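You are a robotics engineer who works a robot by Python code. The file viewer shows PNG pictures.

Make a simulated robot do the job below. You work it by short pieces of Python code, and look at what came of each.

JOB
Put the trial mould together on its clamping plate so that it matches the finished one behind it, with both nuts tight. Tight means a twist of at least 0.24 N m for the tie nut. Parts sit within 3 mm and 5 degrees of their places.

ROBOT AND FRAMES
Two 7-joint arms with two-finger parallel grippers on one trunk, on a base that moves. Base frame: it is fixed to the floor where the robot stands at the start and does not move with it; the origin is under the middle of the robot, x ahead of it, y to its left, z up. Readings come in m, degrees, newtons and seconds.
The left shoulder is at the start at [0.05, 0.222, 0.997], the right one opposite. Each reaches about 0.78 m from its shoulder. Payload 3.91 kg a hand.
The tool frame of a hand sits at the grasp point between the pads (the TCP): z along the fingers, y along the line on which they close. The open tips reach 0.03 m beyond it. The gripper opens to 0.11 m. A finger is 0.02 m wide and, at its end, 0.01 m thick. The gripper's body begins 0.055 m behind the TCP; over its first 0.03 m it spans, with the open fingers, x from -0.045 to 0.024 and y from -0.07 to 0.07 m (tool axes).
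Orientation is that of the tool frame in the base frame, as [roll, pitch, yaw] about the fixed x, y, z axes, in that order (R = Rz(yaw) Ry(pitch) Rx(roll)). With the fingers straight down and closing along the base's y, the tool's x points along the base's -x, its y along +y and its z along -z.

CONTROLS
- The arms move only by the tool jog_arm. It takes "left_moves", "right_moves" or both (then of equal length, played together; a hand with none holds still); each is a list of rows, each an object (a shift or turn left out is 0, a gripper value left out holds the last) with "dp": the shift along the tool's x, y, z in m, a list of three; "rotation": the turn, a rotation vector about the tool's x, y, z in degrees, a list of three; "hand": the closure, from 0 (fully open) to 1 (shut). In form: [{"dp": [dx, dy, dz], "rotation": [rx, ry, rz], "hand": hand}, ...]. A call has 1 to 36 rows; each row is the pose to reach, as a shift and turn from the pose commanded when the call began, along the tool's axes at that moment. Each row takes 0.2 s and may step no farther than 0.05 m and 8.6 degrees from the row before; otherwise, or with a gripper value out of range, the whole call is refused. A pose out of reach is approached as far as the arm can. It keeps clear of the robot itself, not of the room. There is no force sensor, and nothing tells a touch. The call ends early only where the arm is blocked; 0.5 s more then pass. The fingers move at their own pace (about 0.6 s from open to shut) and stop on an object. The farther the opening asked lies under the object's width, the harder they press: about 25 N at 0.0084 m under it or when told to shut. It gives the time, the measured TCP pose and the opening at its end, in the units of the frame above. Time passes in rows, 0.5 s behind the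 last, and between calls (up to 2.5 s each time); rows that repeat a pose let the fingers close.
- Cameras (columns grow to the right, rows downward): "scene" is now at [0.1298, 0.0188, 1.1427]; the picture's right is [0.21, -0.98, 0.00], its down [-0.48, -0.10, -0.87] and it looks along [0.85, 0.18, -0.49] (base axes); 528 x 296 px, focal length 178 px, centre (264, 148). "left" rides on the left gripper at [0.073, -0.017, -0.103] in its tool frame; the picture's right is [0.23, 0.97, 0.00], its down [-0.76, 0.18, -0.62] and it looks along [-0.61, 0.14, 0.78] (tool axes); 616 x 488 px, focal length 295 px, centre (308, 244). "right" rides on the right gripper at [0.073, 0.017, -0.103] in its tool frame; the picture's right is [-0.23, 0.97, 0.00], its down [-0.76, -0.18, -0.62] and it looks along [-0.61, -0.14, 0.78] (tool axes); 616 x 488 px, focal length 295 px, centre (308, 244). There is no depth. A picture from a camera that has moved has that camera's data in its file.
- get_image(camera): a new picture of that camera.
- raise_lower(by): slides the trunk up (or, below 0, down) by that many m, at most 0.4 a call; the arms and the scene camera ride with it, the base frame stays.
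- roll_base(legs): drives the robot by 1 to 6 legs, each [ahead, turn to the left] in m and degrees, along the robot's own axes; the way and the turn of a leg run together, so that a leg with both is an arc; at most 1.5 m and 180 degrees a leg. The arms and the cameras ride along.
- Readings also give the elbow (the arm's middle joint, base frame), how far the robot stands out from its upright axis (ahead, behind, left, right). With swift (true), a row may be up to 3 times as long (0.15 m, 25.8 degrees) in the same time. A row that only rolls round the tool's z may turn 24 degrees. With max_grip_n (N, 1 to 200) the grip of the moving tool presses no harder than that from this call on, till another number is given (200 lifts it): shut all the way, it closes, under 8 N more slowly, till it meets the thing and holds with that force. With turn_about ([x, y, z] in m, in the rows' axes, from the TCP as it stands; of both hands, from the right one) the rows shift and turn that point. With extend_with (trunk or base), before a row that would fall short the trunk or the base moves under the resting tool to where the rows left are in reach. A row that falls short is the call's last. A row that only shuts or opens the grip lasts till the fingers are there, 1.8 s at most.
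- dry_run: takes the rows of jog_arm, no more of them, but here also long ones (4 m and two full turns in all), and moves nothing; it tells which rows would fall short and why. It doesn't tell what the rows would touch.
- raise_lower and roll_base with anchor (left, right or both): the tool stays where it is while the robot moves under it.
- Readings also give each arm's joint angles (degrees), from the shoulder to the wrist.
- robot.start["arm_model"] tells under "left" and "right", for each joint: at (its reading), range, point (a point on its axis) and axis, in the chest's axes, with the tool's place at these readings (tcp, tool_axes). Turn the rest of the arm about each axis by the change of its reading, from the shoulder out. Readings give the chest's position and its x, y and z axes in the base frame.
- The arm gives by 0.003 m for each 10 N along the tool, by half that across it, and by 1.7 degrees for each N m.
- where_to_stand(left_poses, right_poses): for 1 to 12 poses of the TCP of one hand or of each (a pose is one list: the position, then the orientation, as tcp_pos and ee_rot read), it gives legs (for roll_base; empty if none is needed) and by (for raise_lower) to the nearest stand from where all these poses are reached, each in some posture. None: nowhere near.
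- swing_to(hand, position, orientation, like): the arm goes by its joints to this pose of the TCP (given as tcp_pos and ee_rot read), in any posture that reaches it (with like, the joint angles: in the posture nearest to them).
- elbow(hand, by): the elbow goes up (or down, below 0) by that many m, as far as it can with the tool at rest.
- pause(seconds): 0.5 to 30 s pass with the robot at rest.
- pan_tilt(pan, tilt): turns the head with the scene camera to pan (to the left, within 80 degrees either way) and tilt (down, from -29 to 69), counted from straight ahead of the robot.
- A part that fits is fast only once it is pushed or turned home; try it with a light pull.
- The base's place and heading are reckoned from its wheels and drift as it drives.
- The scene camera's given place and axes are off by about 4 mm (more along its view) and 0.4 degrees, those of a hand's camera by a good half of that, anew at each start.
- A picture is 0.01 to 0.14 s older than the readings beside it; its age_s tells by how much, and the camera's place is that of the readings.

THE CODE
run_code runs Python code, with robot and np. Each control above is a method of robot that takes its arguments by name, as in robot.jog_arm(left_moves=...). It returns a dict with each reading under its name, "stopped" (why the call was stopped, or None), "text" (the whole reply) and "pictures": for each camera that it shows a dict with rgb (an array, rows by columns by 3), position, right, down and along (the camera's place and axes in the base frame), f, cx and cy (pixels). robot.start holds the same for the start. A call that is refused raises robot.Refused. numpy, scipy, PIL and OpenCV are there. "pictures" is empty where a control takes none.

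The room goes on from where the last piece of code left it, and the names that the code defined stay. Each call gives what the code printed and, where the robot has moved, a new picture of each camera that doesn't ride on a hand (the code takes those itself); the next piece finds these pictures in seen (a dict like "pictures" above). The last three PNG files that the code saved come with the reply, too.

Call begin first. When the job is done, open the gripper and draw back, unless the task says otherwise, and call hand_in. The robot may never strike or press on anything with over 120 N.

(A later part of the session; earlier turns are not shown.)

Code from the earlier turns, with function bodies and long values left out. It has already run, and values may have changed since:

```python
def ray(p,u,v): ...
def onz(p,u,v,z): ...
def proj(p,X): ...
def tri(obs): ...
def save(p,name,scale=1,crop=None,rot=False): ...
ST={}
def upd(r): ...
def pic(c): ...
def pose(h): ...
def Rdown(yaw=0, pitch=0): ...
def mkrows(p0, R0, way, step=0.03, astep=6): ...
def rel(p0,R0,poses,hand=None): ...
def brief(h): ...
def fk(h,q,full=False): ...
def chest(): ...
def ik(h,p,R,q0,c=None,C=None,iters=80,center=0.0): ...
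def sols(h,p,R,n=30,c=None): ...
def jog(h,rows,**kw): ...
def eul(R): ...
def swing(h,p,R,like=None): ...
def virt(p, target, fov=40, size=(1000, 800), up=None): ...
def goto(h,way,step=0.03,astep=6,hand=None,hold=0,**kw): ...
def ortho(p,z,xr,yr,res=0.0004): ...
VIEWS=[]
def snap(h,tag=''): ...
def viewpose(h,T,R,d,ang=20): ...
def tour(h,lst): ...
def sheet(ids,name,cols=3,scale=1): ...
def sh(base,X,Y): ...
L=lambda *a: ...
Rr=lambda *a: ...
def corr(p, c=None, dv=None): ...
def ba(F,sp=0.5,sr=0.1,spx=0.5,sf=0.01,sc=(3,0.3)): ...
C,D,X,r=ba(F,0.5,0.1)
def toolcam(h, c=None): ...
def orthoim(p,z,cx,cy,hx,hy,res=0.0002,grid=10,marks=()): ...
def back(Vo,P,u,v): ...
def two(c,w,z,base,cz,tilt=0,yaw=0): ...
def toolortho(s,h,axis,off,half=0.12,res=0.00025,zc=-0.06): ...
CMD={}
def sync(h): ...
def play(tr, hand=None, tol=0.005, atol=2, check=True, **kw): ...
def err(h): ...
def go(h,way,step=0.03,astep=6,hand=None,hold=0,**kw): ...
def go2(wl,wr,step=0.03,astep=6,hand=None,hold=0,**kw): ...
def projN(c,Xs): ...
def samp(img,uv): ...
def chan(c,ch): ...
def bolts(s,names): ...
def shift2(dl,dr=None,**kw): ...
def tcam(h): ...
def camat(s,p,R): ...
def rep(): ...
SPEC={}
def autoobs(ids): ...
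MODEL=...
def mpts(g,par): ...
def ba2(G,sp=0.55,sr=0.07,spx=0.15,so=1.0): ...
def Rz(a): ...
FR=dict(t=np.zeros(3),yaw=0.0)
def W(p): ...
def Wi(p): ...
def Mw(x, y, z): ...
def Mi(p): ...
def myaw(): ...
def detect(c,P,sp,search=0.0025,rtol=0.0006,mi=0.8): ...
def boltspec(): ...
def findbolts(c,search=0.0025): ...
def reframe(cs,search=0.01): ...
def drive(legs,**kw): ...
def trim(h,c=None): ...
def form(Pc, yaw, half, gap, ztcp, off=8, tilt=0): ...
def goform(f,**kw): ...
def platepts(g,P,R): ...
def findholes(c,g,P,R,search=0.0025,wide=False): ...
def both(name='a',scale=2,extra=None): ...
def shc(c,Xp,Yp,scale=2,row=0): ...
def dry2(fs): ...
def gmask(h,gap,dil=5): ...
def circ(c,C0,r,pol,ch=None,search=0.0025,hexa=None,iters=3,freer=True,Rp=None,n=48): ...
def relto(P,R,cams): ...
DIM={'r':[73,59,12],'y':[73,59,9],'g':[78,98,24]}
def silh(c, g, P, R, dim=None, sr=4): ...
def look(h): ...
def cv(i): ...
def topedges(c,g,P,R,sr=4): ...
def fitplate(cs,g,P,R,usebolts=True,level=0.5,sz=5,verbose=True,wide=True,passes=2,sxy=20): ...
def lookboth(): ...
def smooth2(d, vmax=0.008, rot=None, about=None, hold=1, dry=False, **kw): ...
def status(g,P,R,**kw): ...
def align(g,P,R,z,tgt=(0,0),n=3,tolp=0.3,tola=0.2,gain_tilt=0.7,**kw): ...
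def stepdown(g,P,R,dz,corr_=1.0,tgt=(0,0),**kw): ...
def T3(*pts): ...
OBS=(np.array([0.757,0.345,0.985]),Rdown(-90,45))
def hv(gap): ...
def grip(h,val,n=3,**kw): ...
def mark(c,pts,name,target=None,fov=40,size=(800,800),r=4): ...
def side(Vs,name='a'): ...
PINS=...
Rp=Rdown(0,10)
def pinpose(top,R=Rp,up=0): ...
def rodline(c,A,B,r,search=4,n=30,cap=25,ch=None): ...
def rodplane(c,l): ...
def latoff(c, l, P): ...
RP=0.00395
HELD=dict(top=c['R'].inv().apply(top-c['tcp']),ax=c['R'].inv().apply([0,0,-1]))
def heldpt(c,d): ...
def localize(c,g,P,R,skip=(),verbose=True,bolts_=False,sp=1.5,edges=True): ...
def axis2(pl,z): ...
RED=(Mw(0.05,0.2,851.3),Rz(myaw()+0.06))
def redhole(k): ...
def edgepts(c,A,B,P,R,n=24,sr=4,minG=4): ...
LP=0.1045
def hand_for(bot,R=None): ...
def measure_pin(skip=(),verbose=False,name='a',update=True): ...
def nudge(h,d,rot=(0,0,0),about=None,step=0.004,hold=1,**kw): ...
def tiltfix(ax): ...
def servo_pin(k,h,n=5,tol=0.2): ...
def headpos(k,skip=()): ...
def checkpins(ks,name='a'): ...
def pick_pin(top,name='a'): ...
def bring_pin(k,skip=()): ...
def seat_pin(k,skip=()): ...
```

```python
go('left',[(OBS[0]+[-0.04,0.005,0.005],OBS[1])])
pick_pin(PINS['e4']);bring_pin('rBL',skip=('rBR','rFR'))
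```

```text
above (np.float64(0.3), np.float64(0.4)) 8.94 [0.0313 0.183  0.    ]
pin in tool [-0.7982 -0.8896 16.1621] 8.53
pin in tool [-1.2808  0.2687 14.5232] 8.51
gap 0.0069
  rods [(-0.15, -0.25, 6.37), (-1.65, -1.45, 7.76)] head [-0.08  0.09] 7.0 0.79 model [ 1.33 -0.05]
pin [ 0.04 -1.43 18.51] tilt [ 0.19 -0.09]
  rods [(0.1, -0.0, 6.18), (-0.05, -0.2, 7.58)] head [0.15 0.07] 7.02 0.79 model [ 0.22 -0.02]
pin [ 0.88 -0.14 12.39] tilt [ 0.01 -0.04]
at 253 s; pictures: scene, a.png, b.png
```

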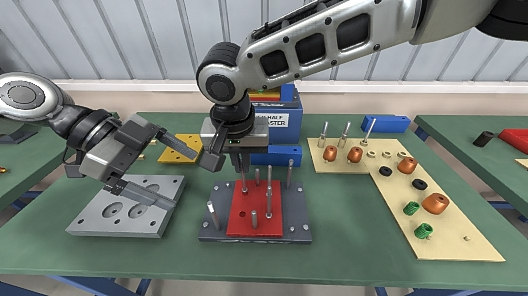

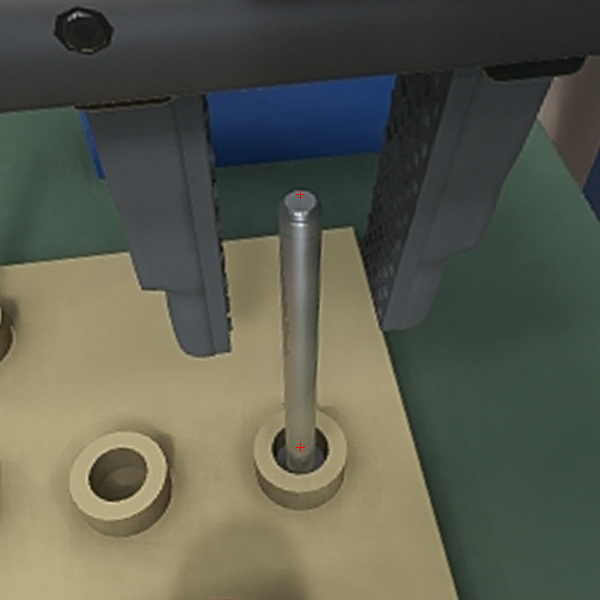

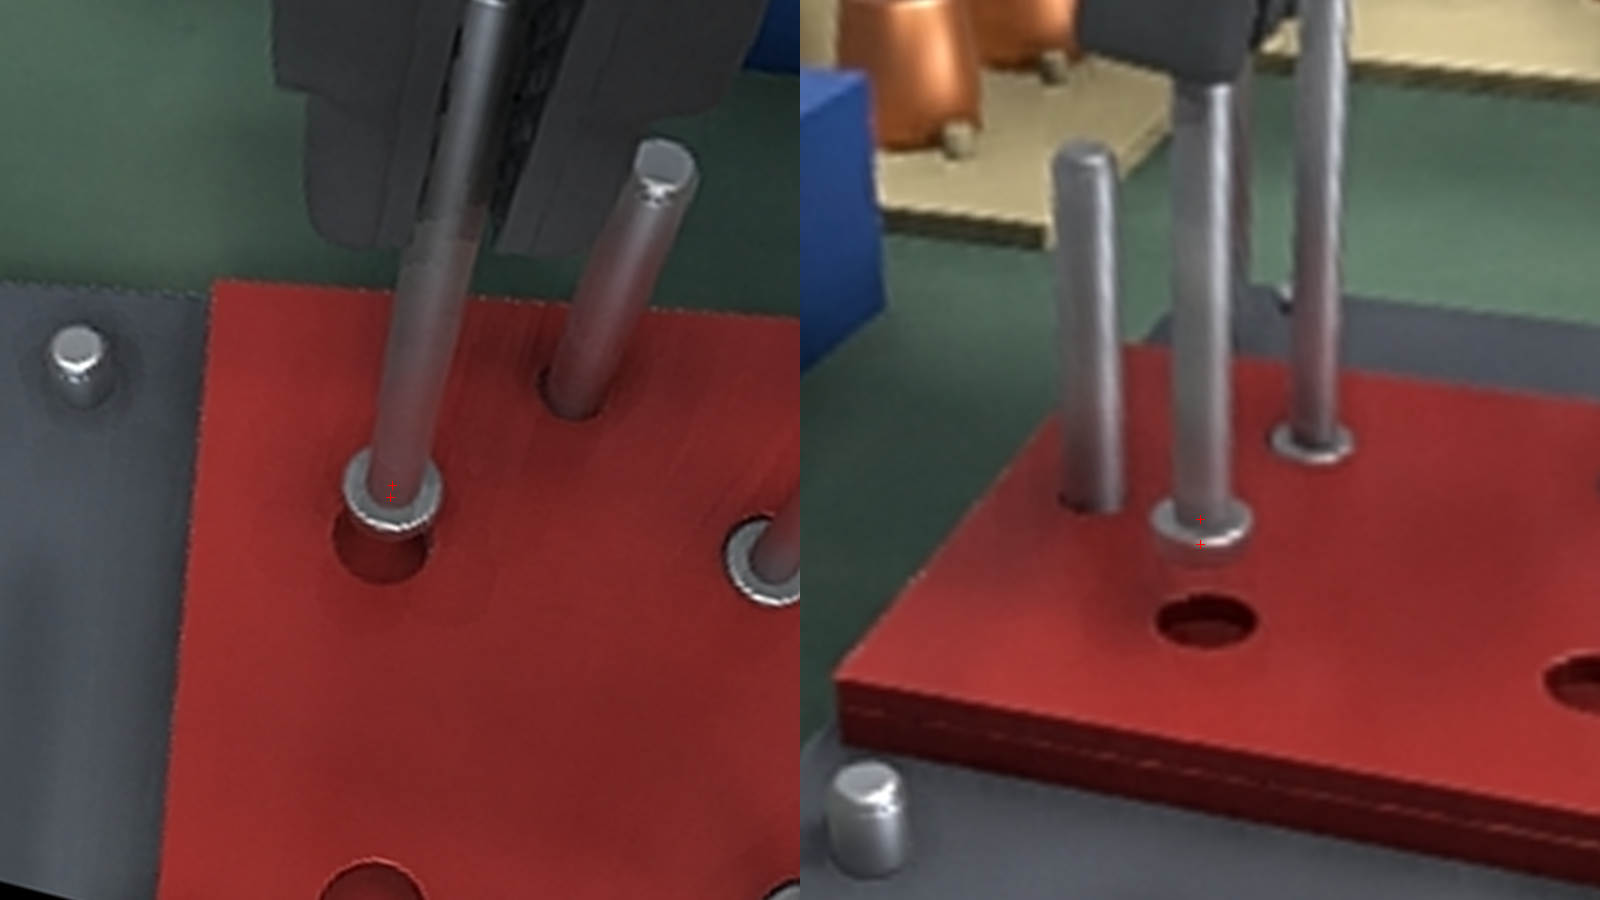

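```python
def headpos(k,skip=()):
    cr=localize(look('right'),'r',*RED,skip=(k,)+tuple(skip),verbose=False,bolts_=True);VIEWS.pop()
    Cc,r,rms,inl=circ(cr,heldpt(cr,LP-0.004),0.007,1,ch=[-0.5,0.75,0.75],search=0.0018)
    e=(Cc-[0,0,0.004]-redhole(k))*1000
    print('head',np.round(e,2),'r',round(r*1000,2),round(inl,2),'vs model',np.round((Cc-heldpt(cr,LP-0.004))*1000,2)[:2],'err',err('right')[0])
    return e,cr
seat_pin('rBL',skip=('rBR','rFR'));checkpins(['rBR','rFR','rBL'],'c')
go('left',[(OBS[0]+[0.03,0.005,0.005],OBS[1])])
pick_pin(PINS['e1']);bring_pin('rFL',skip=('rBR','rFR','rBL'))
```

```text
head [ 0.92 -0.03 12.46] r 7.02 0.79 vs model [0.04 0.09] err [ 1.4 -0.9 -1.2]
head [-0.42  0.4   3.44] r 7.02 0.79 vs model [0.03 0.07] err [-0.4 -1.1  1.5]
head [ 0.88 -0.74  1.17] r 7.01 0.79 vs model [0.03 0.09] err [ 2.5 -1.6  0.4]
head [0.73 0.31 0.92] r 7.02 0.79 vs model [0.03 0.09] err [ 3.6 -2.  -1.4]
head [-0.45  0.45  2.61] r 7.02 0.79 vs model [0.03 0.08] err [ 2.1 -0.1  0.4]
head [-0.23 -0.13  1.2 ] r 7.0 0.79 vs model [0.02 0.1 ] err [ 1.4 -0.6 -0.8]
head [-0.41  0.01  1.67] r 7.01 0.79 vs model [0.03 0.09] err [ 1.6  0.  -0.4]
head [ 0.85 -0.34 -0.03] r 6.99 0.79 vs model [0.02 0.09] err [ 2.2 -0.1  1.1]
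head [-0.24 -0.14 -3.68] r 6.99 0.79 vs model [0.04 0.14] err [ 1.7 -0.1  0.8]
head [-0.23  0.34 -4.6 ] r 6.99 0.81 vs model [0.28 0.06] err [ 1.6 -1.3 -0.9]
head [-0.22  0.36 -4.67] r 7.0 0.81 vs model [0.31 0.06] err [ 1.4 -1.1 -1.1]
head [-0.24 -0.19 -4.69] r 6.99 0.79 vs model [0.32 0.1 ] err [ 2.5  0.2 -1.2]
head [-0.26 -0.26 -4.67] r 6.99 0.79 vs model [0.33 0.13] err [ 2.4 -0.  -1.3]
head [-0.21  0.3  -4.59] r 7.0 0.81 vs model [0.32 0.11] err [ 1.   1.1 -0.5]
rBR foot [ 0.11 -0.54] top [-0.6 -0.2] [(30, 6.13), (30, 7.76)]
rFR foot [-0.03 -0.51] top [-0.09 -0.52] [(30, 6.29), (30, 7.72)]
rBL foot [-0.27  0.13] top [-0.31  0.5 ] [(30, 6.39), (30, 7.88)]
above (np.float64(0.85), np.float64(0.65)) 6.74 [0.0783 0.459  0.    ]
pin in tool [-0.6223  0.4863 14.9127] 6.37
gap 0.0071
  rods [(0.15, 0.05, 6.48), (-3.05, -2.95, 8.38)] head [ 1.59 -0.28] 7.01 0.79 model [ 2.24 -0.43]
pin [ 2.72 -0.01 19.13] tilt [-0.36 -0.24]
  rods [(-0.0, -0.1, 6.53), (-1.3, -1.65, 7.34)] head [ 2.88 -0.45] 7.01 0.79 model [ 1.33 -0.16]
pin [-2.27  0.49 12.03] tilt [-0.27  0.19]
at 282 s; pictures: scene, c.png, a.png, b.png
```

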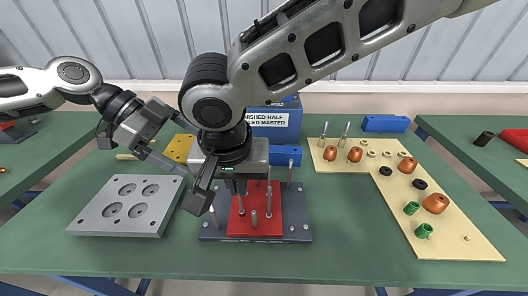

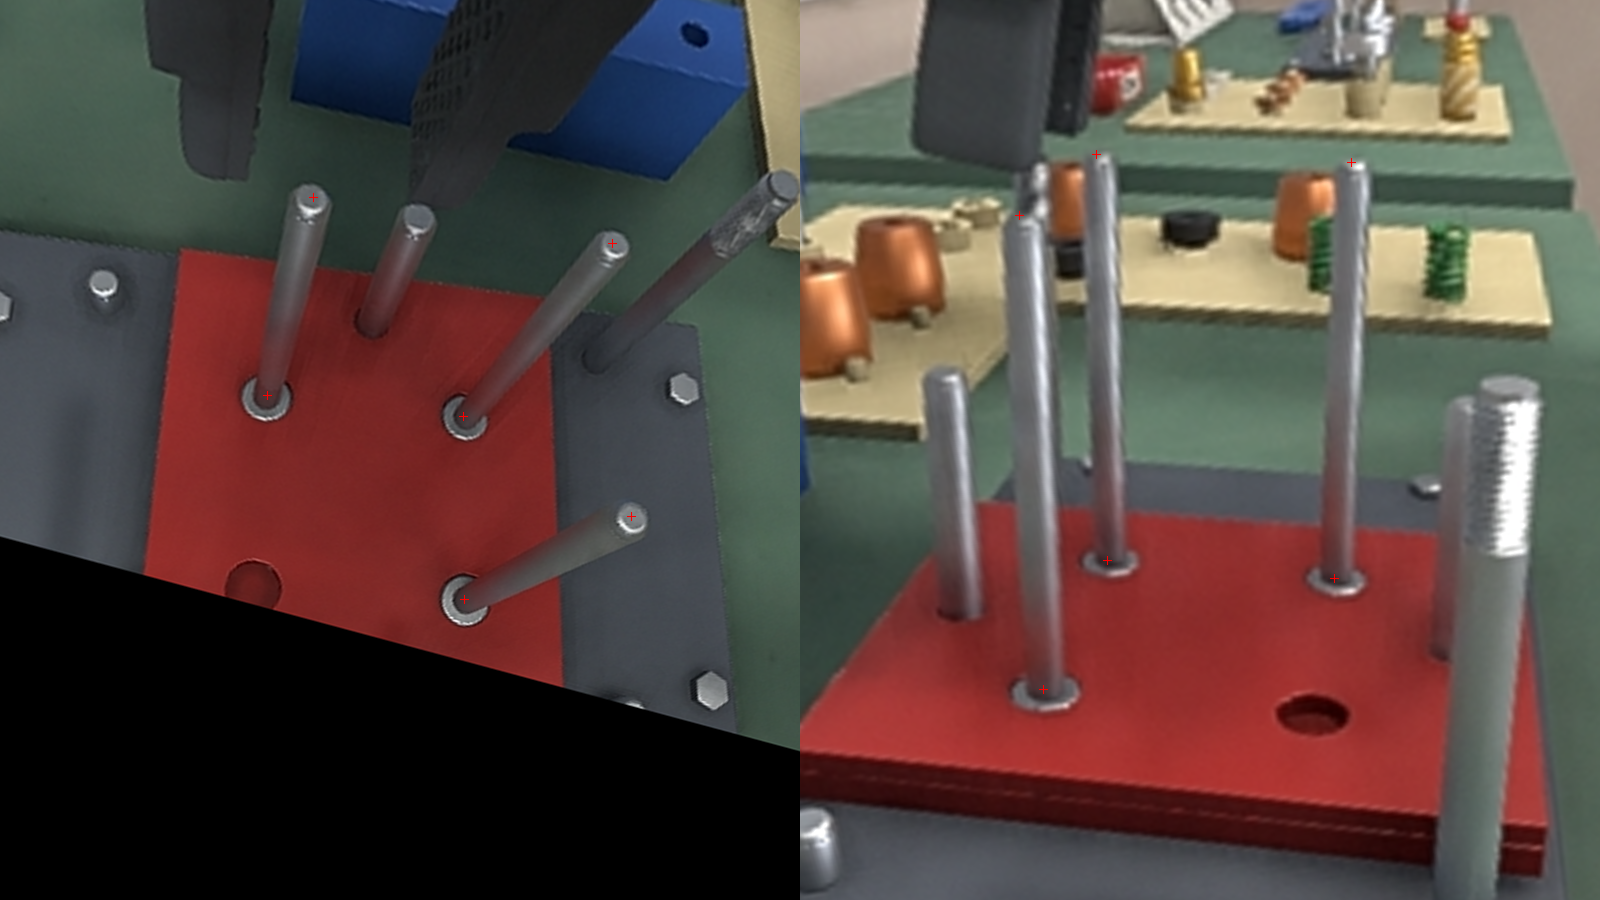

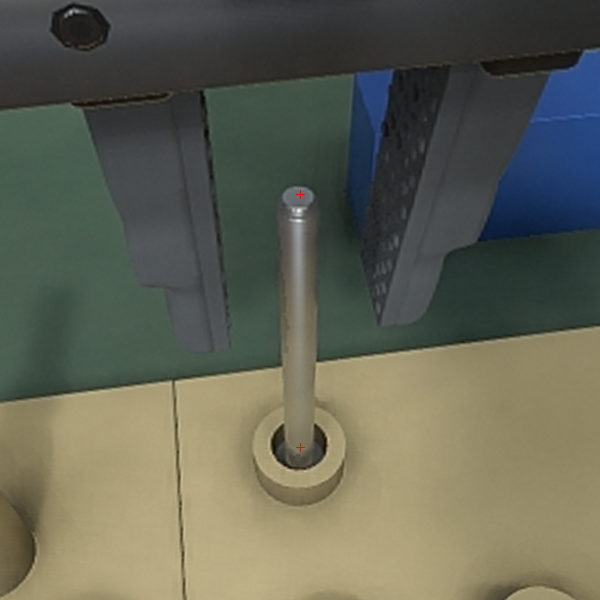

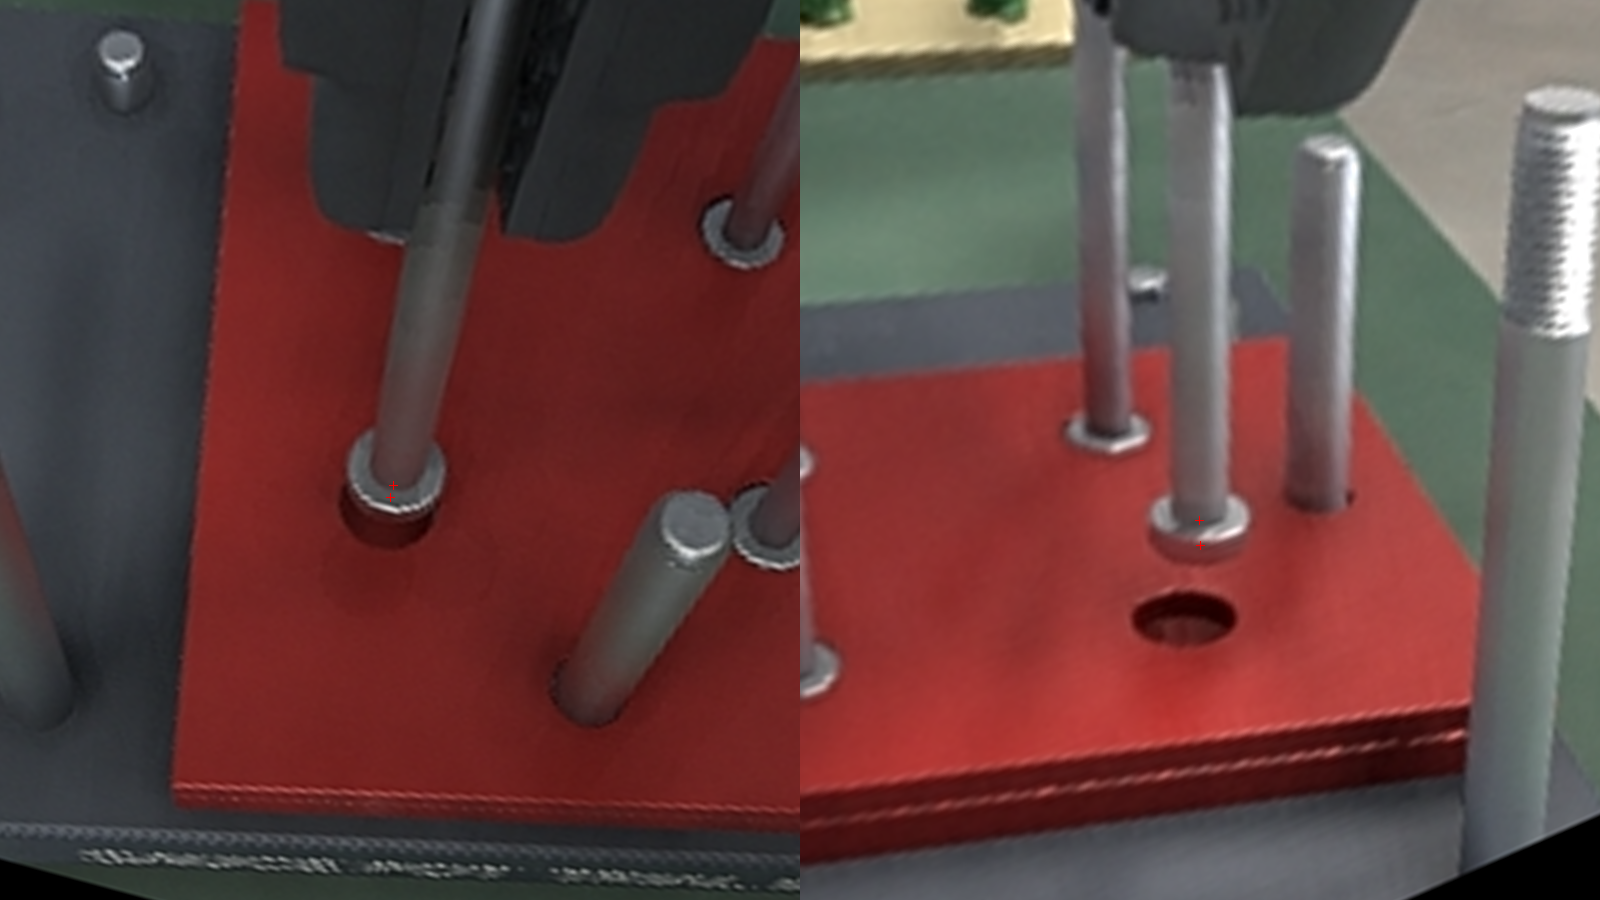

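```python
c=look('right');save(c,'a',2,crop=(0,0,616,330),rot=True)
q=localize(c,'r',*RED,skip=('rBR','rFR','rBL','rFL'),bolts_=True)
print({k:len(v) for k,v in topedges(q,'r',*RED).items()})
q2=localize(c,'r',*RED,skip=('rBR','rFR','rBL','rFL'),bolts_=False)
for k in('rBR','rFR'):
    Cc,r,rms,inl=circ(q,redhole(k)-[0,0,0.0005],0.007,1,ch=[-0.5,0.75,0.75],search=0.0018);print(k,(Cc-redhole(k))*1000,r,inl)
Cc,r,rms,inl=circ(q,heldpt(q,LP-0.004),0.007,1,ch=[-0.5,0.75,0.75],search=0.004);print((Cc-redhole('rFL'))*1000,(Cc-heldpt(q,LP-0.004))*1000,r,inl)
```

```text
loc right [-0.08 -0.12  0.26  0.03 -0.01 -0.01] {} ['hFL', 'hBL', 'hFR', 'hBR'] 47 cost 6.9
{'Bt': 1, 'Lt': 21, 'Rt': 24}
  loc right [ 3.17 -0.11  0.19 -0.   -0.01 -0.02] {} [] 47 cost 5.4
rBR [-0.1583 -0.3186 -0.5   ] 0.007082500880801103 0.8333333333333334
rFR [-0.1051 -0.124  -0.5   ] 0.006991482829176623 0.6875
[-1.9032  0.1134 16.0509] [ 2.2237 -0.372   0.    ] 0.007036877164590215 0.7916666666666666
at 282 s; pictures: a.png
```

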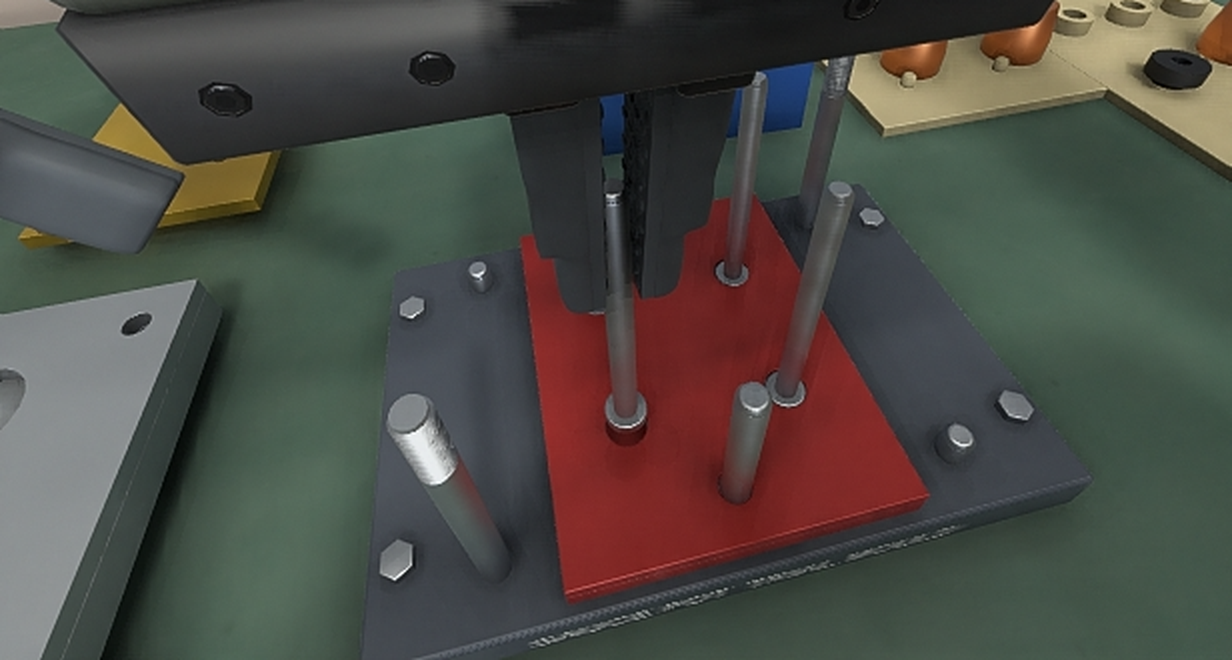

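```python
_localize=localize
def localize(c,g,P,R,skip=(),verbose=True,bolts_=None,**kw):
    return _localize(c,g,P,R,skip,verbose,(c['hand']=='right') if bolts_ is None else bolts_,**kw)
b,ax,cr,cl=measure_pin(skip=('rBR','rFR','rBL'),name=None);print((b-redhole('rFL'))*1000,np.degrees(ax[:2]))
seat_pin('rFL',skip=('rBR','rFR','rBL'));checkpins(['rBR','rFR','rBL','rFL'])
```

```text
rods [(-0.05, -0.0, 6.88), (2.65, 2.45, 7.3)] head [ 0.41 -0.05] 7.01 0.79 model [-1.82  0.32]
[-2.3107  0.1776 12.0474] [-0.2043  0.2882]
head [-1.88  0.11 12.04] r 7.01 0.79 vs model [ 0.41 -0.05] err [ 1.7  0.  -0.5]
head [-0.56  0.55  0.63] r 7.0 0.79 vs model [ 0.39 -0.06] err [ 1.5  2.6 -2.9]
head [-0.54 -0.47  1.47] r 7.02 0.79 vs model [ 0.4  -0.03] err [ 1.5  1.1 -3.1]
head [ 0.39 -0.3   1.44] r 7.0 0.79 vs model [ 0.39 -0.04] err [ 1.6  0.3 -2. ]
head [0.61 0.59 2.19] r 7.02 0.79 vs model [ 0.39 -0.06] err [ 0.7  1.  -0.3]
head [-0.54 -0.28  2.05] r 6.99 0.79 vs model [ 0.38 -0.04] err [ 1.1  0.1 -1.5]
head [ 0.5  -0.35  2.06] r 7.01 0.79 vs model [ 0.4  -0.04] err [ 2.6  0.2 -1.9]
Traceback (most recent call last):
  File "code62", line 6, in <module>
    seat_pin('rFL',skip=('rBR','rFR','rBL'));checkpins(['rBR','rFR','rBL','rFL'])
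    ~~~~~~~~^^^^^^^^^^^^^^^^^^^^^^^^^^^^^^^^
  File "code58", line 8, in seat_pin
    if np.linalg.norm(e[:2])>0.45: raise RuntimeError('no centring')
                                   ^^^^^^^^^^^^^^^^^^^^^^^^^^^^^^^^^
RuntimeError: no centring
at 286 s; pictures: scene
```

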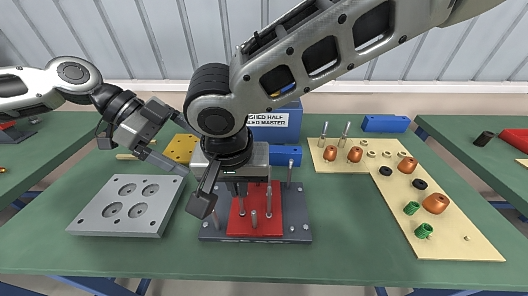

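```python
sk=('rBR','rFR','rBL')
nudge('right',[0,0,0.003]);headpos('rFL',sk)
for i in range(8):
    nudge('right',[-0.00025,0,0]);headpos('rFL',sk)
print('rot')
for i in range(5):
    nudge('right',[0,0,0],rot=(0,-0.07,0));headpos('rFL',sk)
```

```text
head [ 0.02 -0.12  4.9 ] r 7.01 0.79 vs model [ 0.4  -0.04] err [ 0.7  1.3 -0.9]
head [-0.1  -0.07  4.99] r 7.0 0.79 vs model [ 0.39 -0.04] err [ 0.8  1.4 -0.8]
head [-0.08 -0.1   4.94] r 7.01 0.79 vs model [ 0.4  -0.05] err [ 1.1  1.4 -0.8]
head [-0.12 -0.07  4.94] r 7.01 0.79 vs model [ 0.4  -0.04] err [ 1.3  1.4 -0.8]
head [-0.13 -0.08  4.95] r 7.01 0.79 vs model [ 0.4  -0.04] err [ 1.6  1.4 -0.9]
head [-1.12 -0.11  4.95] r 7.0 0.79 vs model [ 0.39 -0.03] err [ 1.7  1.8 -1.5]
head [-1.1  -0.13  4.94] r 7.0 0.79 vs model [ 0.4  -0.04] err [ 2.   1.8 -1.5]
head [-1.12 -0.14  4.92] r 7.0 0.79 vs model [ 0.39 -0.04] err [ 2.2  1.8 -1.5]
head [-2.01 -0.06  4.65] r 7.0 0.79 vs model [ 0.4  -0.03] err [ 0.2  0.4 -1.4]
rot
head [-2.07 -0.05  4.69] r 7.0 0.79 vs model [ 0.39 -0.04] err [ 0.1  0.5 -1.4]
head [-1.14 -0.06  4.51] r 6.99 0.79 vs model [ 0.39 -0.04] err [ 2.1  1.6 -1.7]
head [-1.98 -0.01  5.42] r 6.99 0.79 vs model [ 0.39 -0.04] err [-0.  -0.4 -0.8]
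head [-2.02 -0.13  5.49] r 7.0 0.79 vs model [ 0.39 -0.04] err [-0.  -0.4 -0.8]
head [-1.4  -0.06  5.32] r 7.01 0.79 vs model [ 0.39 -0.03] err [-0.1 -0.5 -0.9]
at 293 s; pictures: scene
```

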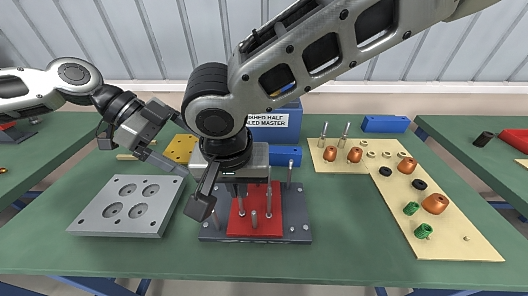

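```python
nudge('right',[0.0015,0,0],rot=(0,0.35,0));e,cr=headpos('rFL',sk)
for zt in(1.5,-1.5,-4.6):
    if np.abs(e[:2]).max()>0.65: print('off');break
    nudge('right',[0,0,(zt-e[2])/1000]);e,cr=headpos('rFL',sk)
```

```text
head [-0.43 -0.15  5.15] r 7.01 0.79 vs model [ 0.39 -0.03] err [ 0.2 -0.2 -1.9]
head [-0.31 -0.17  0.74] r 7.0 0.79 vs model [ 0.39 -0.03] err [ 1.7  0.3 -2.7]
head [-0.24  0.32 -1.61] r 6.98 0.79 vs model [ 0.34 -0.07] err [ 0.8  0.2 -1.8]
head [-0.18  0.34 -4.53] r 6.99 0.81 vs model [ 0.4 -0.1] err [ 0.4  0.6 -2.6]
at 295 s; pictures: scene
```

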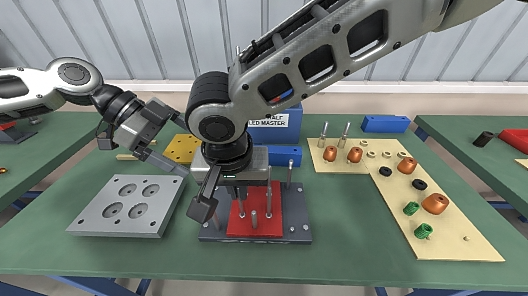

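```python
grip('right',hv(0.011),n=3);grip('right',hv(0.026),n=3)
nudge('right',[0,0,0.045],step=0.01)
go('right',[([0.735,0.18,1.01],Rdown(0,0))],hand=0,hold=2)
checkpins(['rBR','rFR','rBL','rFL'])
q=localize(look('right'),'r',*RED,skip=('rBR','rFR','rBL','rFL'))
for k in('rBR','rFR','rBL','rFL'):
    Cc,r,rms,inl=circ(q,redhole(k)-[0,0,0.0006],0.007,1,ch=[-0.5,0.75,0.75],search=0.0018);print(k,np.round(Mi(Cc),2),round(r*1000,2),inl)
```

```text
rBR foot [ 1.81 -1.02] top [ 1.5  -0.54] [(30, 5.67), (30, 7.85)]
rFR foot [-0.34 -0.08] top [ 0.01 -0.09] [(30, 6.67), (30, 7.79)]
rBL foot [-0.68  0.65] top [-0.21  0.54] [(30, 5.82), (30, 7.72)]
rFL foot [-0.7   0.19] top [0.41 1.29] [(30, 6.55), (22, 7.32)]
  loc right [ 0.53  0.12 -0.87  0.03 -0.   -0.02] {} ['hBL', 'hFR', 'hBR'] 69 cost 4.5
rBR [ 27.72 -30.02 850.7 ] 7.0 0.7916666666666666
rFR [-28.22 -29.89 850.7 ] 6.9 0.8125
rBL [ 27.54  30.63 850.7 ] 6.98 0.8125
rFL [-28.42  30.58 850.7 ] 6.95 0.7916666666666666
at 300 s; pictures: scene, a.png
```

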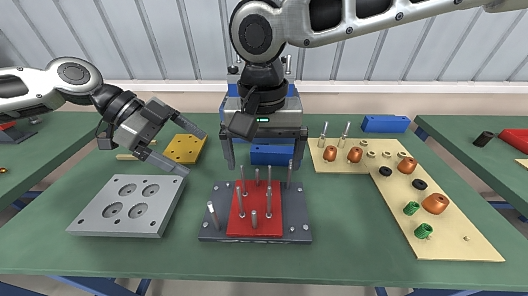

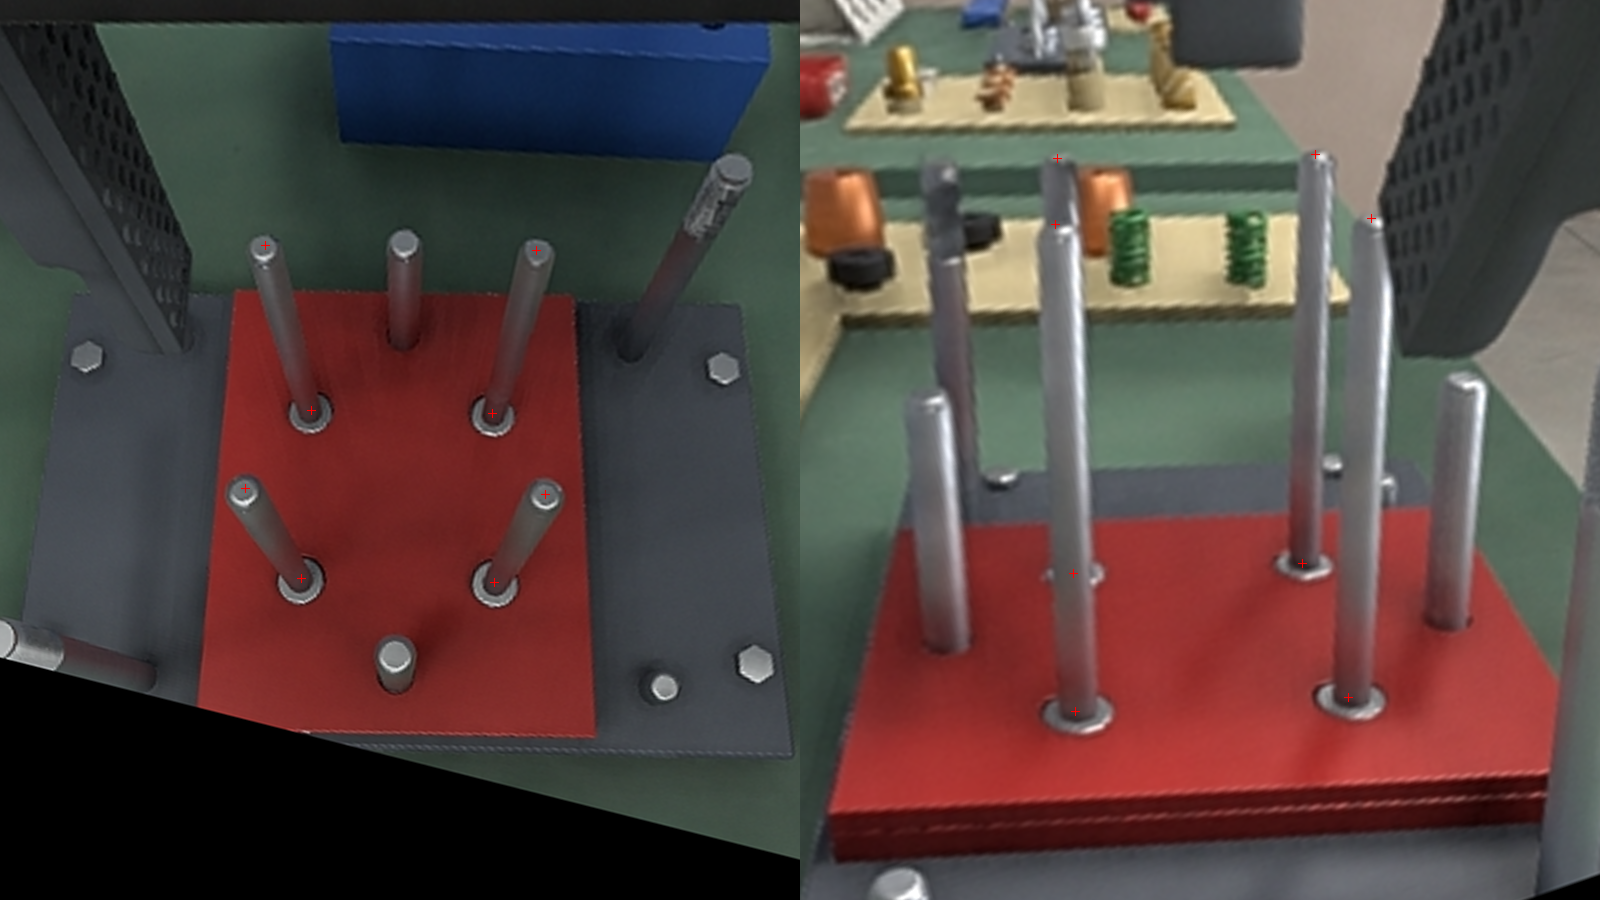

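```python
go('left',[([0.76,0.40,1.05],Rdown(-90,20))])
go('right',[([0.74,0.0,1.04],Rdown(45,0))])
for h,p,R in(('left',[0.64,0.55,0.96],Rdown(-125,25)),('right',[0.64,-0.19,0.98],Rdown(125,25))):
    print(ik(h,p,R,ST[h+'_joint angles'],center=0.3))
    print(robot.dry_run(**{h+'_moves':rel(*CMD[h],[(np.array(p),R)])})['text'])
```

```text
(array([  65.4429,   96.2036,  -59.9893,  116.3433,  119.3197,  -99.5053, -101.4154]), np.float64(1.904710585291558e-16), array([0.4102, 0.6987, 1.1113]), np.float64(15.494673419940952))
every row is in reach
(array([  67.0531,   96.6413,  -57.5975,  116.5   ,  121.5047, -102.453 ,  -99.3104]), np.float64(2.1868665775458878e-16), array([ 0.4132, -0.3409,  1.1128]), np.float64(12.546983770516817))
every row is in reach
at 303 s; pictures: scene
```

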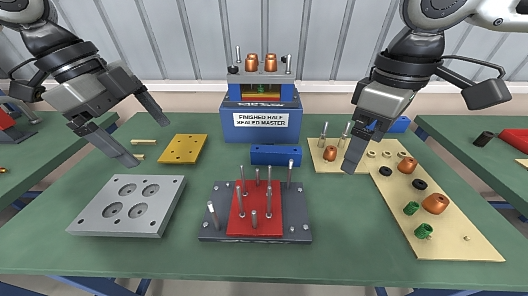

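```python
go2([([0.66,0.55,0.98],Rdown(-130,28))],[([0.66,-0.19,0.98],Rdown(130,28))],hold=1)
BL=lookboth();ims=[virt(c,[0.42,0.18,0.72],70,(900,1000)) for c in BL];side(ims);print(ST['stands out'])
```

```text
[0.397, 0.293, 0.577, 0.577]
at 307 s; pictures: scene, a.png
```

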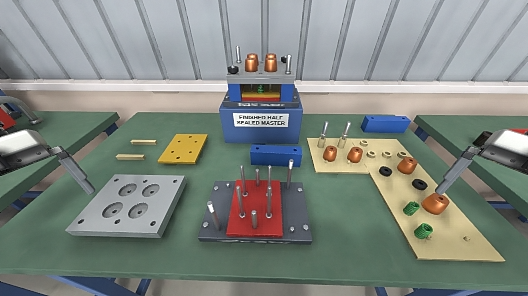

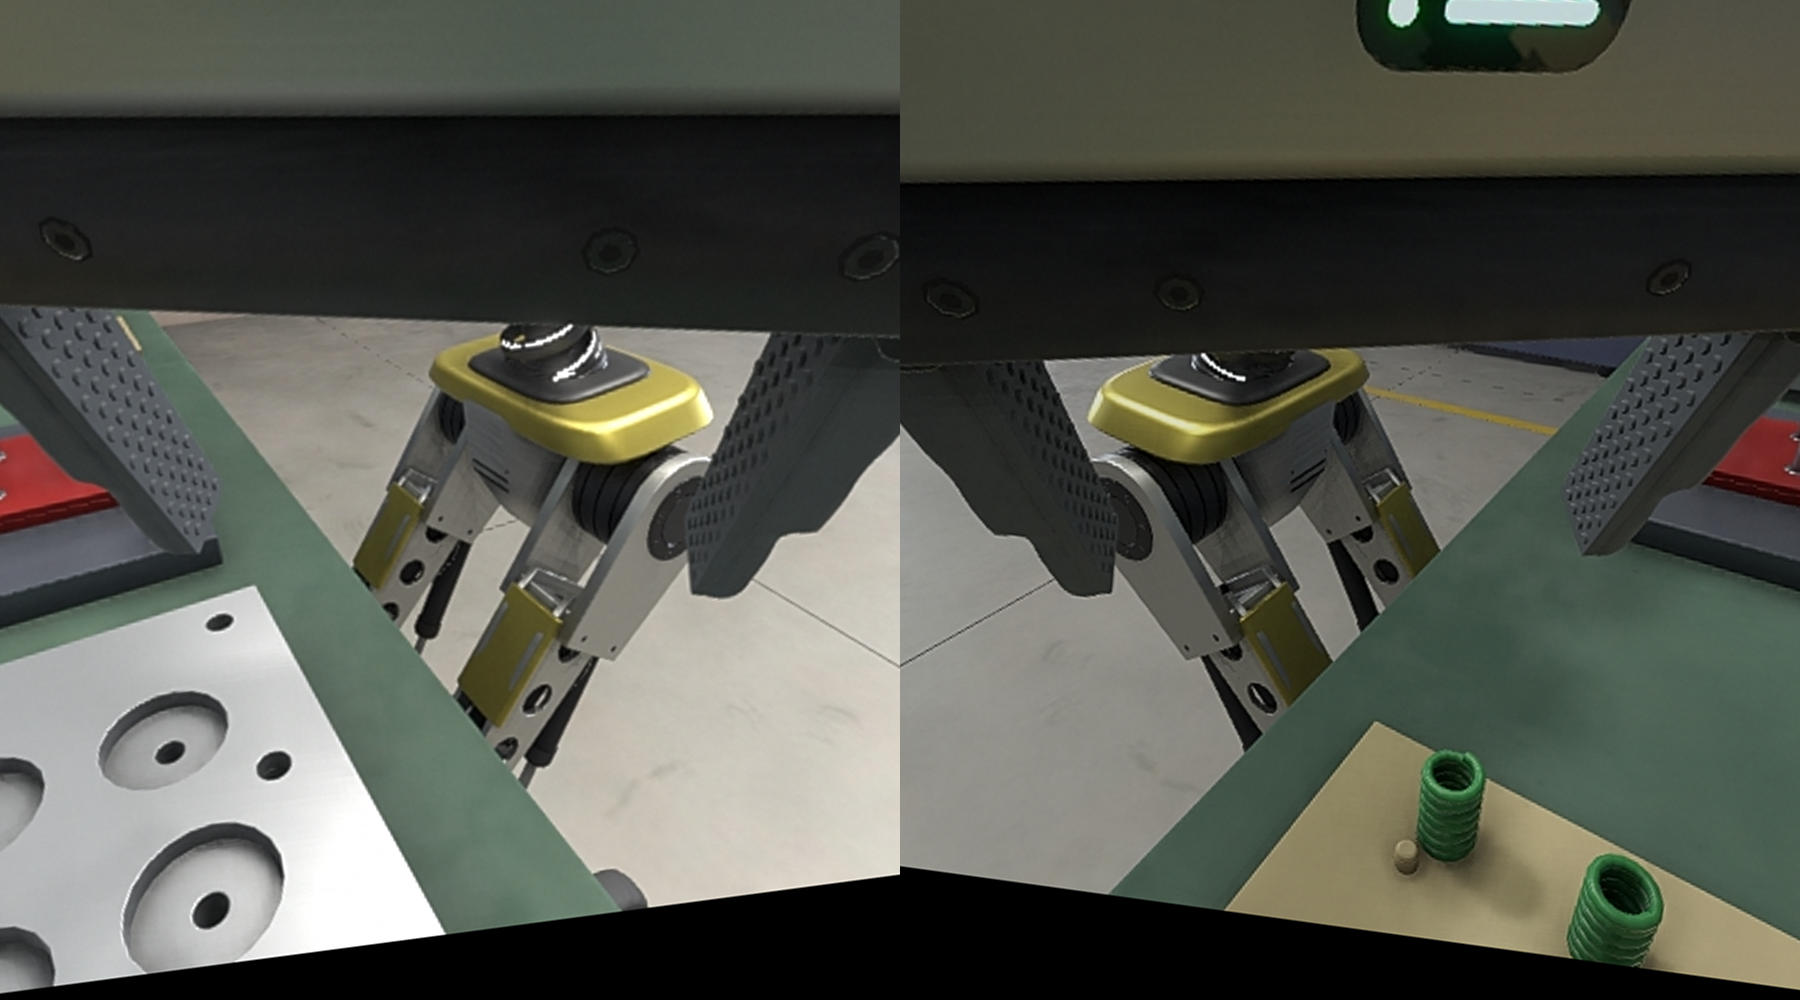

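```python
base=np.array([0.373,0.179,0])
for n,a,b in[('pelvis L front',(612,455),(1366,382)),('pelvis R front',(432,380),(1205,452)),('L thigh plate top outer',(555,612),(1409,487)),('L thigh top inner',(512,590),(1378,503)),('R thigh top outer',(392,485),(1245,620)),('R thigh top inner',(422,503),(1290,590))]:
    P,res=tri([(ims[0],*a),(ims[1],b[0]-900,b[1])]);print(n,P-base,np.abs(res).max())
for u,v in[(668,520),(645,475),(575,610)]:
    o,d=ray(ims[0],u,v);print(o+d*((0.179+0.19-o[1])/d[1])-base)
Tg=np.array([1.096,-0.291,0.865])
for bx,by,hd in[(0.373,0.179,45),(0.40,0.179,45),(0.42,0.179,40),(0.40,0.05,30),(0.42,0.0,25),(0.43,0.0,20),(0.45,0.0,10),(0.45,-0.05,0)]:
  for tilt in(0,20,35):
    for cz in(1.05,1.096):
        q,e,el,m=ik('right',Tg,Rdown(-90,tilt),[90,60,-90,50,90,-90,100],c=np.array([bx,by,cz]),C=Rz(hd).as_matrix(),center=0.3)
        if e<0.001: print((bx,by,hd),tilt,cz,np.round(q),round(m))
```

```text
pelvis L front [-0.021   0.1348  0.7983] 8.7
pelvis R front [-0.0121 -0.125   0.8016] 7.2
L thigh plate top outer [0.0349 0.1461 0.6697] 5.0
L thigh top inner [0.0314 0.0903 0.6649] 3.3
R thigh top outer [ 0.0345 -0.1492  0.6658] 1.2
R thigh top inner [ 0.0326 -0.0882  0.6644] 4.0
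[-0.0388  0.19    0.7669]
[-0.0023  0.19    0.8172]
[0.0521 0.19   0.7154]
(0.373, 0.179, 45) 35 1.05 [ 72.  79. -70.  22.  52. -80.  80.] 20
(0.373, 0.179, 45) 35 1.096 [ 65.  73. -68.  10.  57. -73.  79.] 8
(0.4, 0.179, 45) 20 1.05 [ 69.  88. -69.  28.  70. -84.  76.] 26
(0.4, 0.179, 45) 20 1.096 [ 54.  86. -68.  25.  81. -77.  77.] 23
(0.4, 0.179, 45) 35 1.05 [ 59.  92. -70.  44.  63. -83.  91.] 32
(0.4, 0.179, 45) 35 1.096 [ 49.  89. -71.  41.  70. -75.  94.] 39
(0.42, 0.179, 40) 20 1.05 [ 69.  88. -69.  41.  70. -87.  83.] 28
(0.42, 0.179, 40) 20 1.096 [ 58.  87. -69.  39.  78. -79.  85.] 36
(0.42, 0.179, 40) 35 1.05 [ 63.  90. -70.  52.  59. -87.  95.] 28
(0.42, 0.179, 40) 35 1.096 [ 55.  88. -71.  50.  64. -80.  98.] 35
(0.4, 0.05, 30) 0 1.05 [ 86.  66. -80.  36.  84. -93.  91.] 22
(0.4, 0.05, 30) 0 1.096 [ 77.  65. -74.  35.  84. -88.  90.] 27
(0.4, 0.05, 30) 20 1.05 [ 87.  65. -86.  47.  69. -94. 102.] 21
(0.4, 0.05, 30) 20 1.096 [ 78.  64. -81.  46.  68. -90. 103.] 25
(0.4, 0.05, 30) 35 1.05 [ 86.  62. -89.  51.  57. -98. 108.] 17
(0.4, 0.05, 30) 35 1.096 [ 77.  60. -84.  48.  56. -93. 109.] 22
(0.42, 0.0, 25) 0 1.05 [ 88.  61. -84.  50.  87. -92. 104.] 23
(0.42, 0.0, 25) 0 1.096 [ 79.  60. -79.  49.  85. -88. 103.] 27
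(0.42, 0.0, 25) 20 1.05 [ 90.  57. -92.  55.  73. -96. 112.] 19
(0.42, 0.0, 25) 20 1.096 [ 82.  56. -87.  53.  70. -92. 113.] 23
(0.42, 0.0, 25) 35 1.05 [  90.   52.  -96.   55.   62. -101.  116.] 14
(0.42, 0.0, 25) 35 1.096 [ 82.  51. -91.  53.  59. -97. 118.] 18
(0.43, 0.0, 20) 0 1.05 [ 88.  54. -85.  48.  87. -92. 104.] 23
(0.43, 0.0, 20) 0 1.096 [ 81.  53. -80.  47.  84. -88. 103.] 27
(0.43, 0.0, 20) 20 1.05 [ 91.  49. -93.  52.  73. -96. 112.] 19
(0.43, 0.0, 20) 20 1.096 [ 83.  48. -88.  51.  70. -92. 113.] 23
(0.43, 0.0, 20) 35 1.05 [  90.   44.  -97.   52.   63. -101.  116.] 14
(0.43, 0.0, 20) 35 1.096 [ 82.  43. -92.  50.  59. -97. 117.] 18
(0.45, 0.0, 10) 0 1.05 [ 89.  38. -84.  40.  86. -92. 102.] 23
(0.45, 0.0, 10) 0 1.096 [ 82.  37. -80.  39.  82. -88. 101.] 27
(0.45, 0.0, 10) 20 1.05 [ 90.  33. -92.  44.  73. -96. 110.] 19
(0.45, 0.0, 10) 20 1.096 [ 84.  32. -88.  42.  68. -92. 110.] 23
(0.45, 0.0, 10) 35 1.05 [  89.   28.  -96.   43.   62. -100.  113.] 15
(0.45, 0.0, 10) 35 1.096 [ 82.  27. -90.  40.  56. -97. 114.] 18
at 307 s; pictures: none, as the robot has not moved
```

```python
go2([([0.68,0.50,1.06],Rdown(-90,0))],[([0.68,-0.17,1.06],Rdown(-30,0))])
drive([[0.04,0],[0,40]])
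upd(robot.pause(seconds=1));sync('left');sync('right');print(ST['robot x, y, heading'],ST['stands out']);brief('right');brief('left')
```

```text
None [0.4147, 0.1784, 42.5] [0.4132, 0.1786, 1.0987] [0.7367, 0.6762, 0.0]
[0.4147, 0.1785, 42.6] [0.377, 0.293, 0.572, 0.577]
right t 316.2 [0.8733, 0.1285, 1.0584] [179.8, 0.1, -167.6] gap 0.1097 q [125.9, 82.5, -95.8, 121.4, 110.5, -112.4, 73.1] el [0.8311, -0.1331, 1.1327]
left t 316.2 [0.4217, 0.6222, 1.0596] [179.8, 0.0, 132.7] gap 0.1097 q [124.4, 78.1, -94.3, 123.3, 112.8, -110.2, -41.0] el [0.1555, 0.6331, 1.141]
at 316 s; pictures: scene
```

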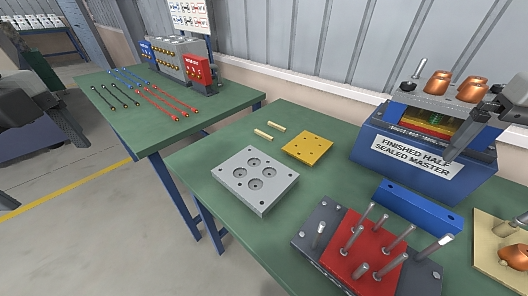

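```python
upd(robot.pan_tilt(pan=-55,tilt=40))
cs=[]
for p,yaw in[([0.78,0.17,1.04],20),([0.76,0.2,1.04],20)]:
    go('right',[(p,Rdown(yaw,0))],hold=1);cs.append(look('right'))
brief('right');reframe(cs);reframe(cs,0.0025)
mark(cs[-1],[W(X[k]) for k in MODEL['h']],'a',target=Mw(0,0,850),fov=70)
```

```text
right t 320.7 [0.7593, 0.1988, 1.0401] [179.9, 0.0, -160.1] gap 0.1097 q [125.1, 65.5, -94.4, 135.9, 120.2, -98.5, 94.8] el [0.8616, -0.065, 1.1787]
[['hFL', 'hBL', 'hBR'], ['hBR']]
frame [0.3672 9.5519 0.1075 2.0114] cost 2.4
[['hBL', 'hBR'], ['hBL', 'hBR']]
frame [ 0.2801  9.5748 -0.1382  1.9568] cost 1.7
at 321 s; pictures: scene, a.png
```

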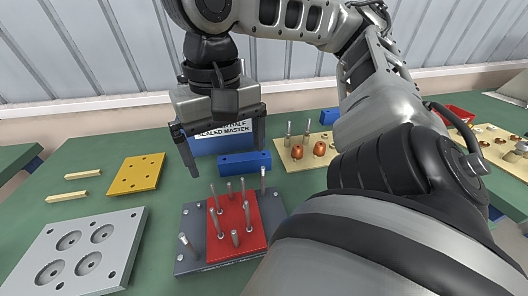

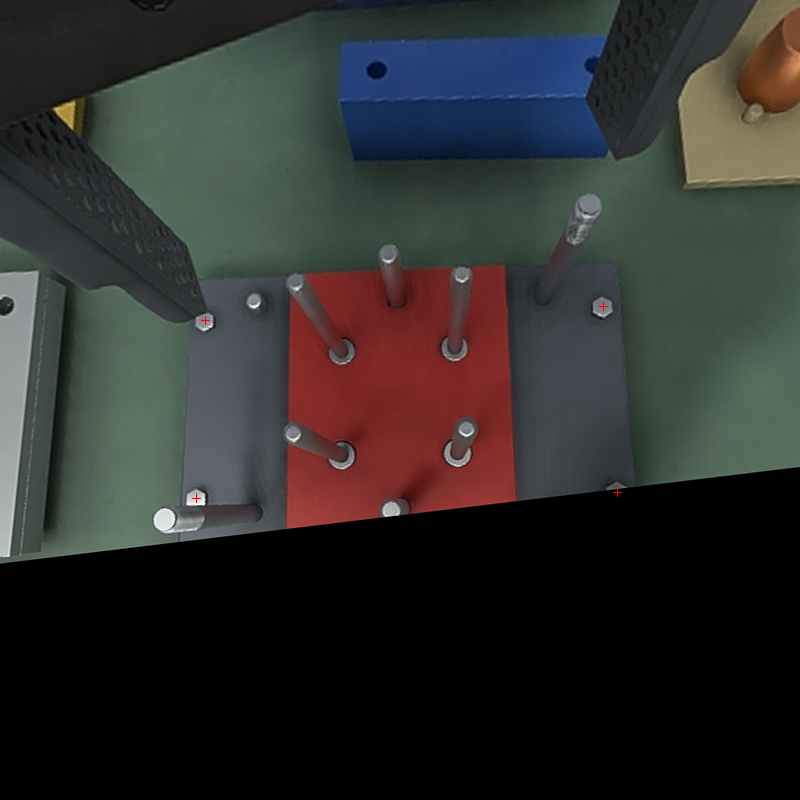

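```python
MODEL['b']={'bF':(-58,0),'bB':(58,0)};DIM['b']=[78,18,56]
for k in MODEL['b']: SPEC[k]=dict(r=0.0054,pol=-1,ch=[0,0,1])
# check the riser's outline on the near one, from earlier views
Pb1=(X['b1L']+X['b1R'])/2;yb1=np.degrees(np.arctan2(*(X['b1R']-X['b1L'])[[1,0]]));print(Pb1,yb1,np.linalg.norm(X['b1L']-X['b1R']))
for i in(5,13,19,20):
    c=cv(i);c['mask']=gmask(c['hand'],0.11 if i<19 else 0.044);res={}
    for nm,e in silh(c,'b',Pb1,Rz(yb1)).items():
        if len(e)<6 or nm[1]=='b': continue
        v=[abs((Rz(-yb1).apply(onz(c,*m,Pb1[2])-Pb1)*1000)[0 if nm[0] in'BF' else 1]) for Lp,nn,m in e];res[nm]=(len(v),round(float(np.median(v)),2))
    print(i,res)
F0=np.array([0.0005,-0.0008,0])
Pb2=W(np.array([1.0962,-0.291,0.8753])-F0);yb2=-90.8+FR['yaw'];print(Pb2,yb2)
Rb=Rdown(yb2,25)
for z in(0.99,0.93,0.86): print(ik('right',[Pb2[0],Pb2[1],z],Rb,[60,88,-70,40,70,-80,90],center=0.3))
way=[(np.array([0.9,-0.08,1.04]),Rdown(-30,10)),(np.array([Pb2[0]-0.02,Pb2[1]+0.03,0.97]),Rb)]
print(robot.dry_run(right_moves=rel(*CMD['right'],way+[(np.array([Pb2[0],Pb2[1],0.86]),Rb)]))['text'])
```

```text
[0.9111 0.1459 0.8753] -93.8100562358889 0.11600831567768252
5 {'Bt': (24, 78.21), 'Ft': (24, 78.07), 'Lt': (24, 18.17)}
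13 {'Bt': (24, 77.84), 'Ft': (24, 77.93), 'Lt': (24, 17.87)}
19 {}
20 {}
[ 1.1125 -0.2681  0.8752] -88.843249059378
(array([ 85.4461,  84.9733, -63.7306,  38.2984,  47.2984, -98.6199,  77.8585]), np.float64(1.8739720575912443e-16), array([ 0.8325, -0.1382,  1.1037]), np.float64(16.38011420954396))
(array([ 65.8652,  87.216 , -61.6022,  40.8667,  61.1169, -89.5098,  84.385 ]), np.float64(2.6637395349767644e-16), array([ 0.8251, -0.147 ,  1.0939]), np.float64(25.49022009554291))
(array([ 51.4385,  84.7765, -62.854 ,  38.0979,  71.5616, -78.5505,  88.0281]), np.float64(1.8904430431895875e-16), array([ 0.8296, -0.1407,  1.0775]), np.float64(36.09786465832111))
every row is in reach
at 321 s; pictures: scene
```

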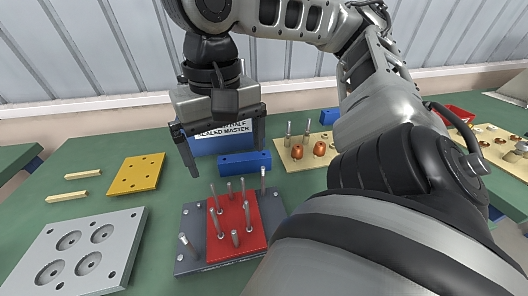

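```python
go('right',way,hand=hv(0.075),hold=1);trim('right')
go('right',[([Pb2[0],Pb2[1]+0.02,0.925],Rb)],step=0.015,hold=1);brief('right')
c=look('right');Pb2,Rb2,cams=fitplate([c],'b',Pb2,Rz(yb2),usebolts=False,level=0.01,sz=0.3)
def boxpts(g,P,R):
    a,b,t=DIM[g];return [P+R.apply([x/1000,y/1000,0]) for x in(-a,a) for y in(-b,b)]+list(platepts(g,P,R).values())
mark(cams[0],boxpts('b',Pb2,Rb2),'a',target=Pb2,fov=70)
```

```text
right t 327.3 [1.1134, -0.2498, 0.9273] [179.9, 24.7, 90.9] gap 0.0757 q [50.8, 86.5, -45.6, 44.0, 60.0, -91.0, 87.5] el [0.8241, -0.1481, 1.089]
plate [1110.7 -266.7  875.1] [  0.    -0.   -89.78] sd [0.72 0.72 0.28 0.01 0.01 0.09] cost 5.4 [(['bF', 'bB'], [], 48)] camshift [[0.0, -0.0, 0.2]]
at 327 s; pictures: scene, a.png
```

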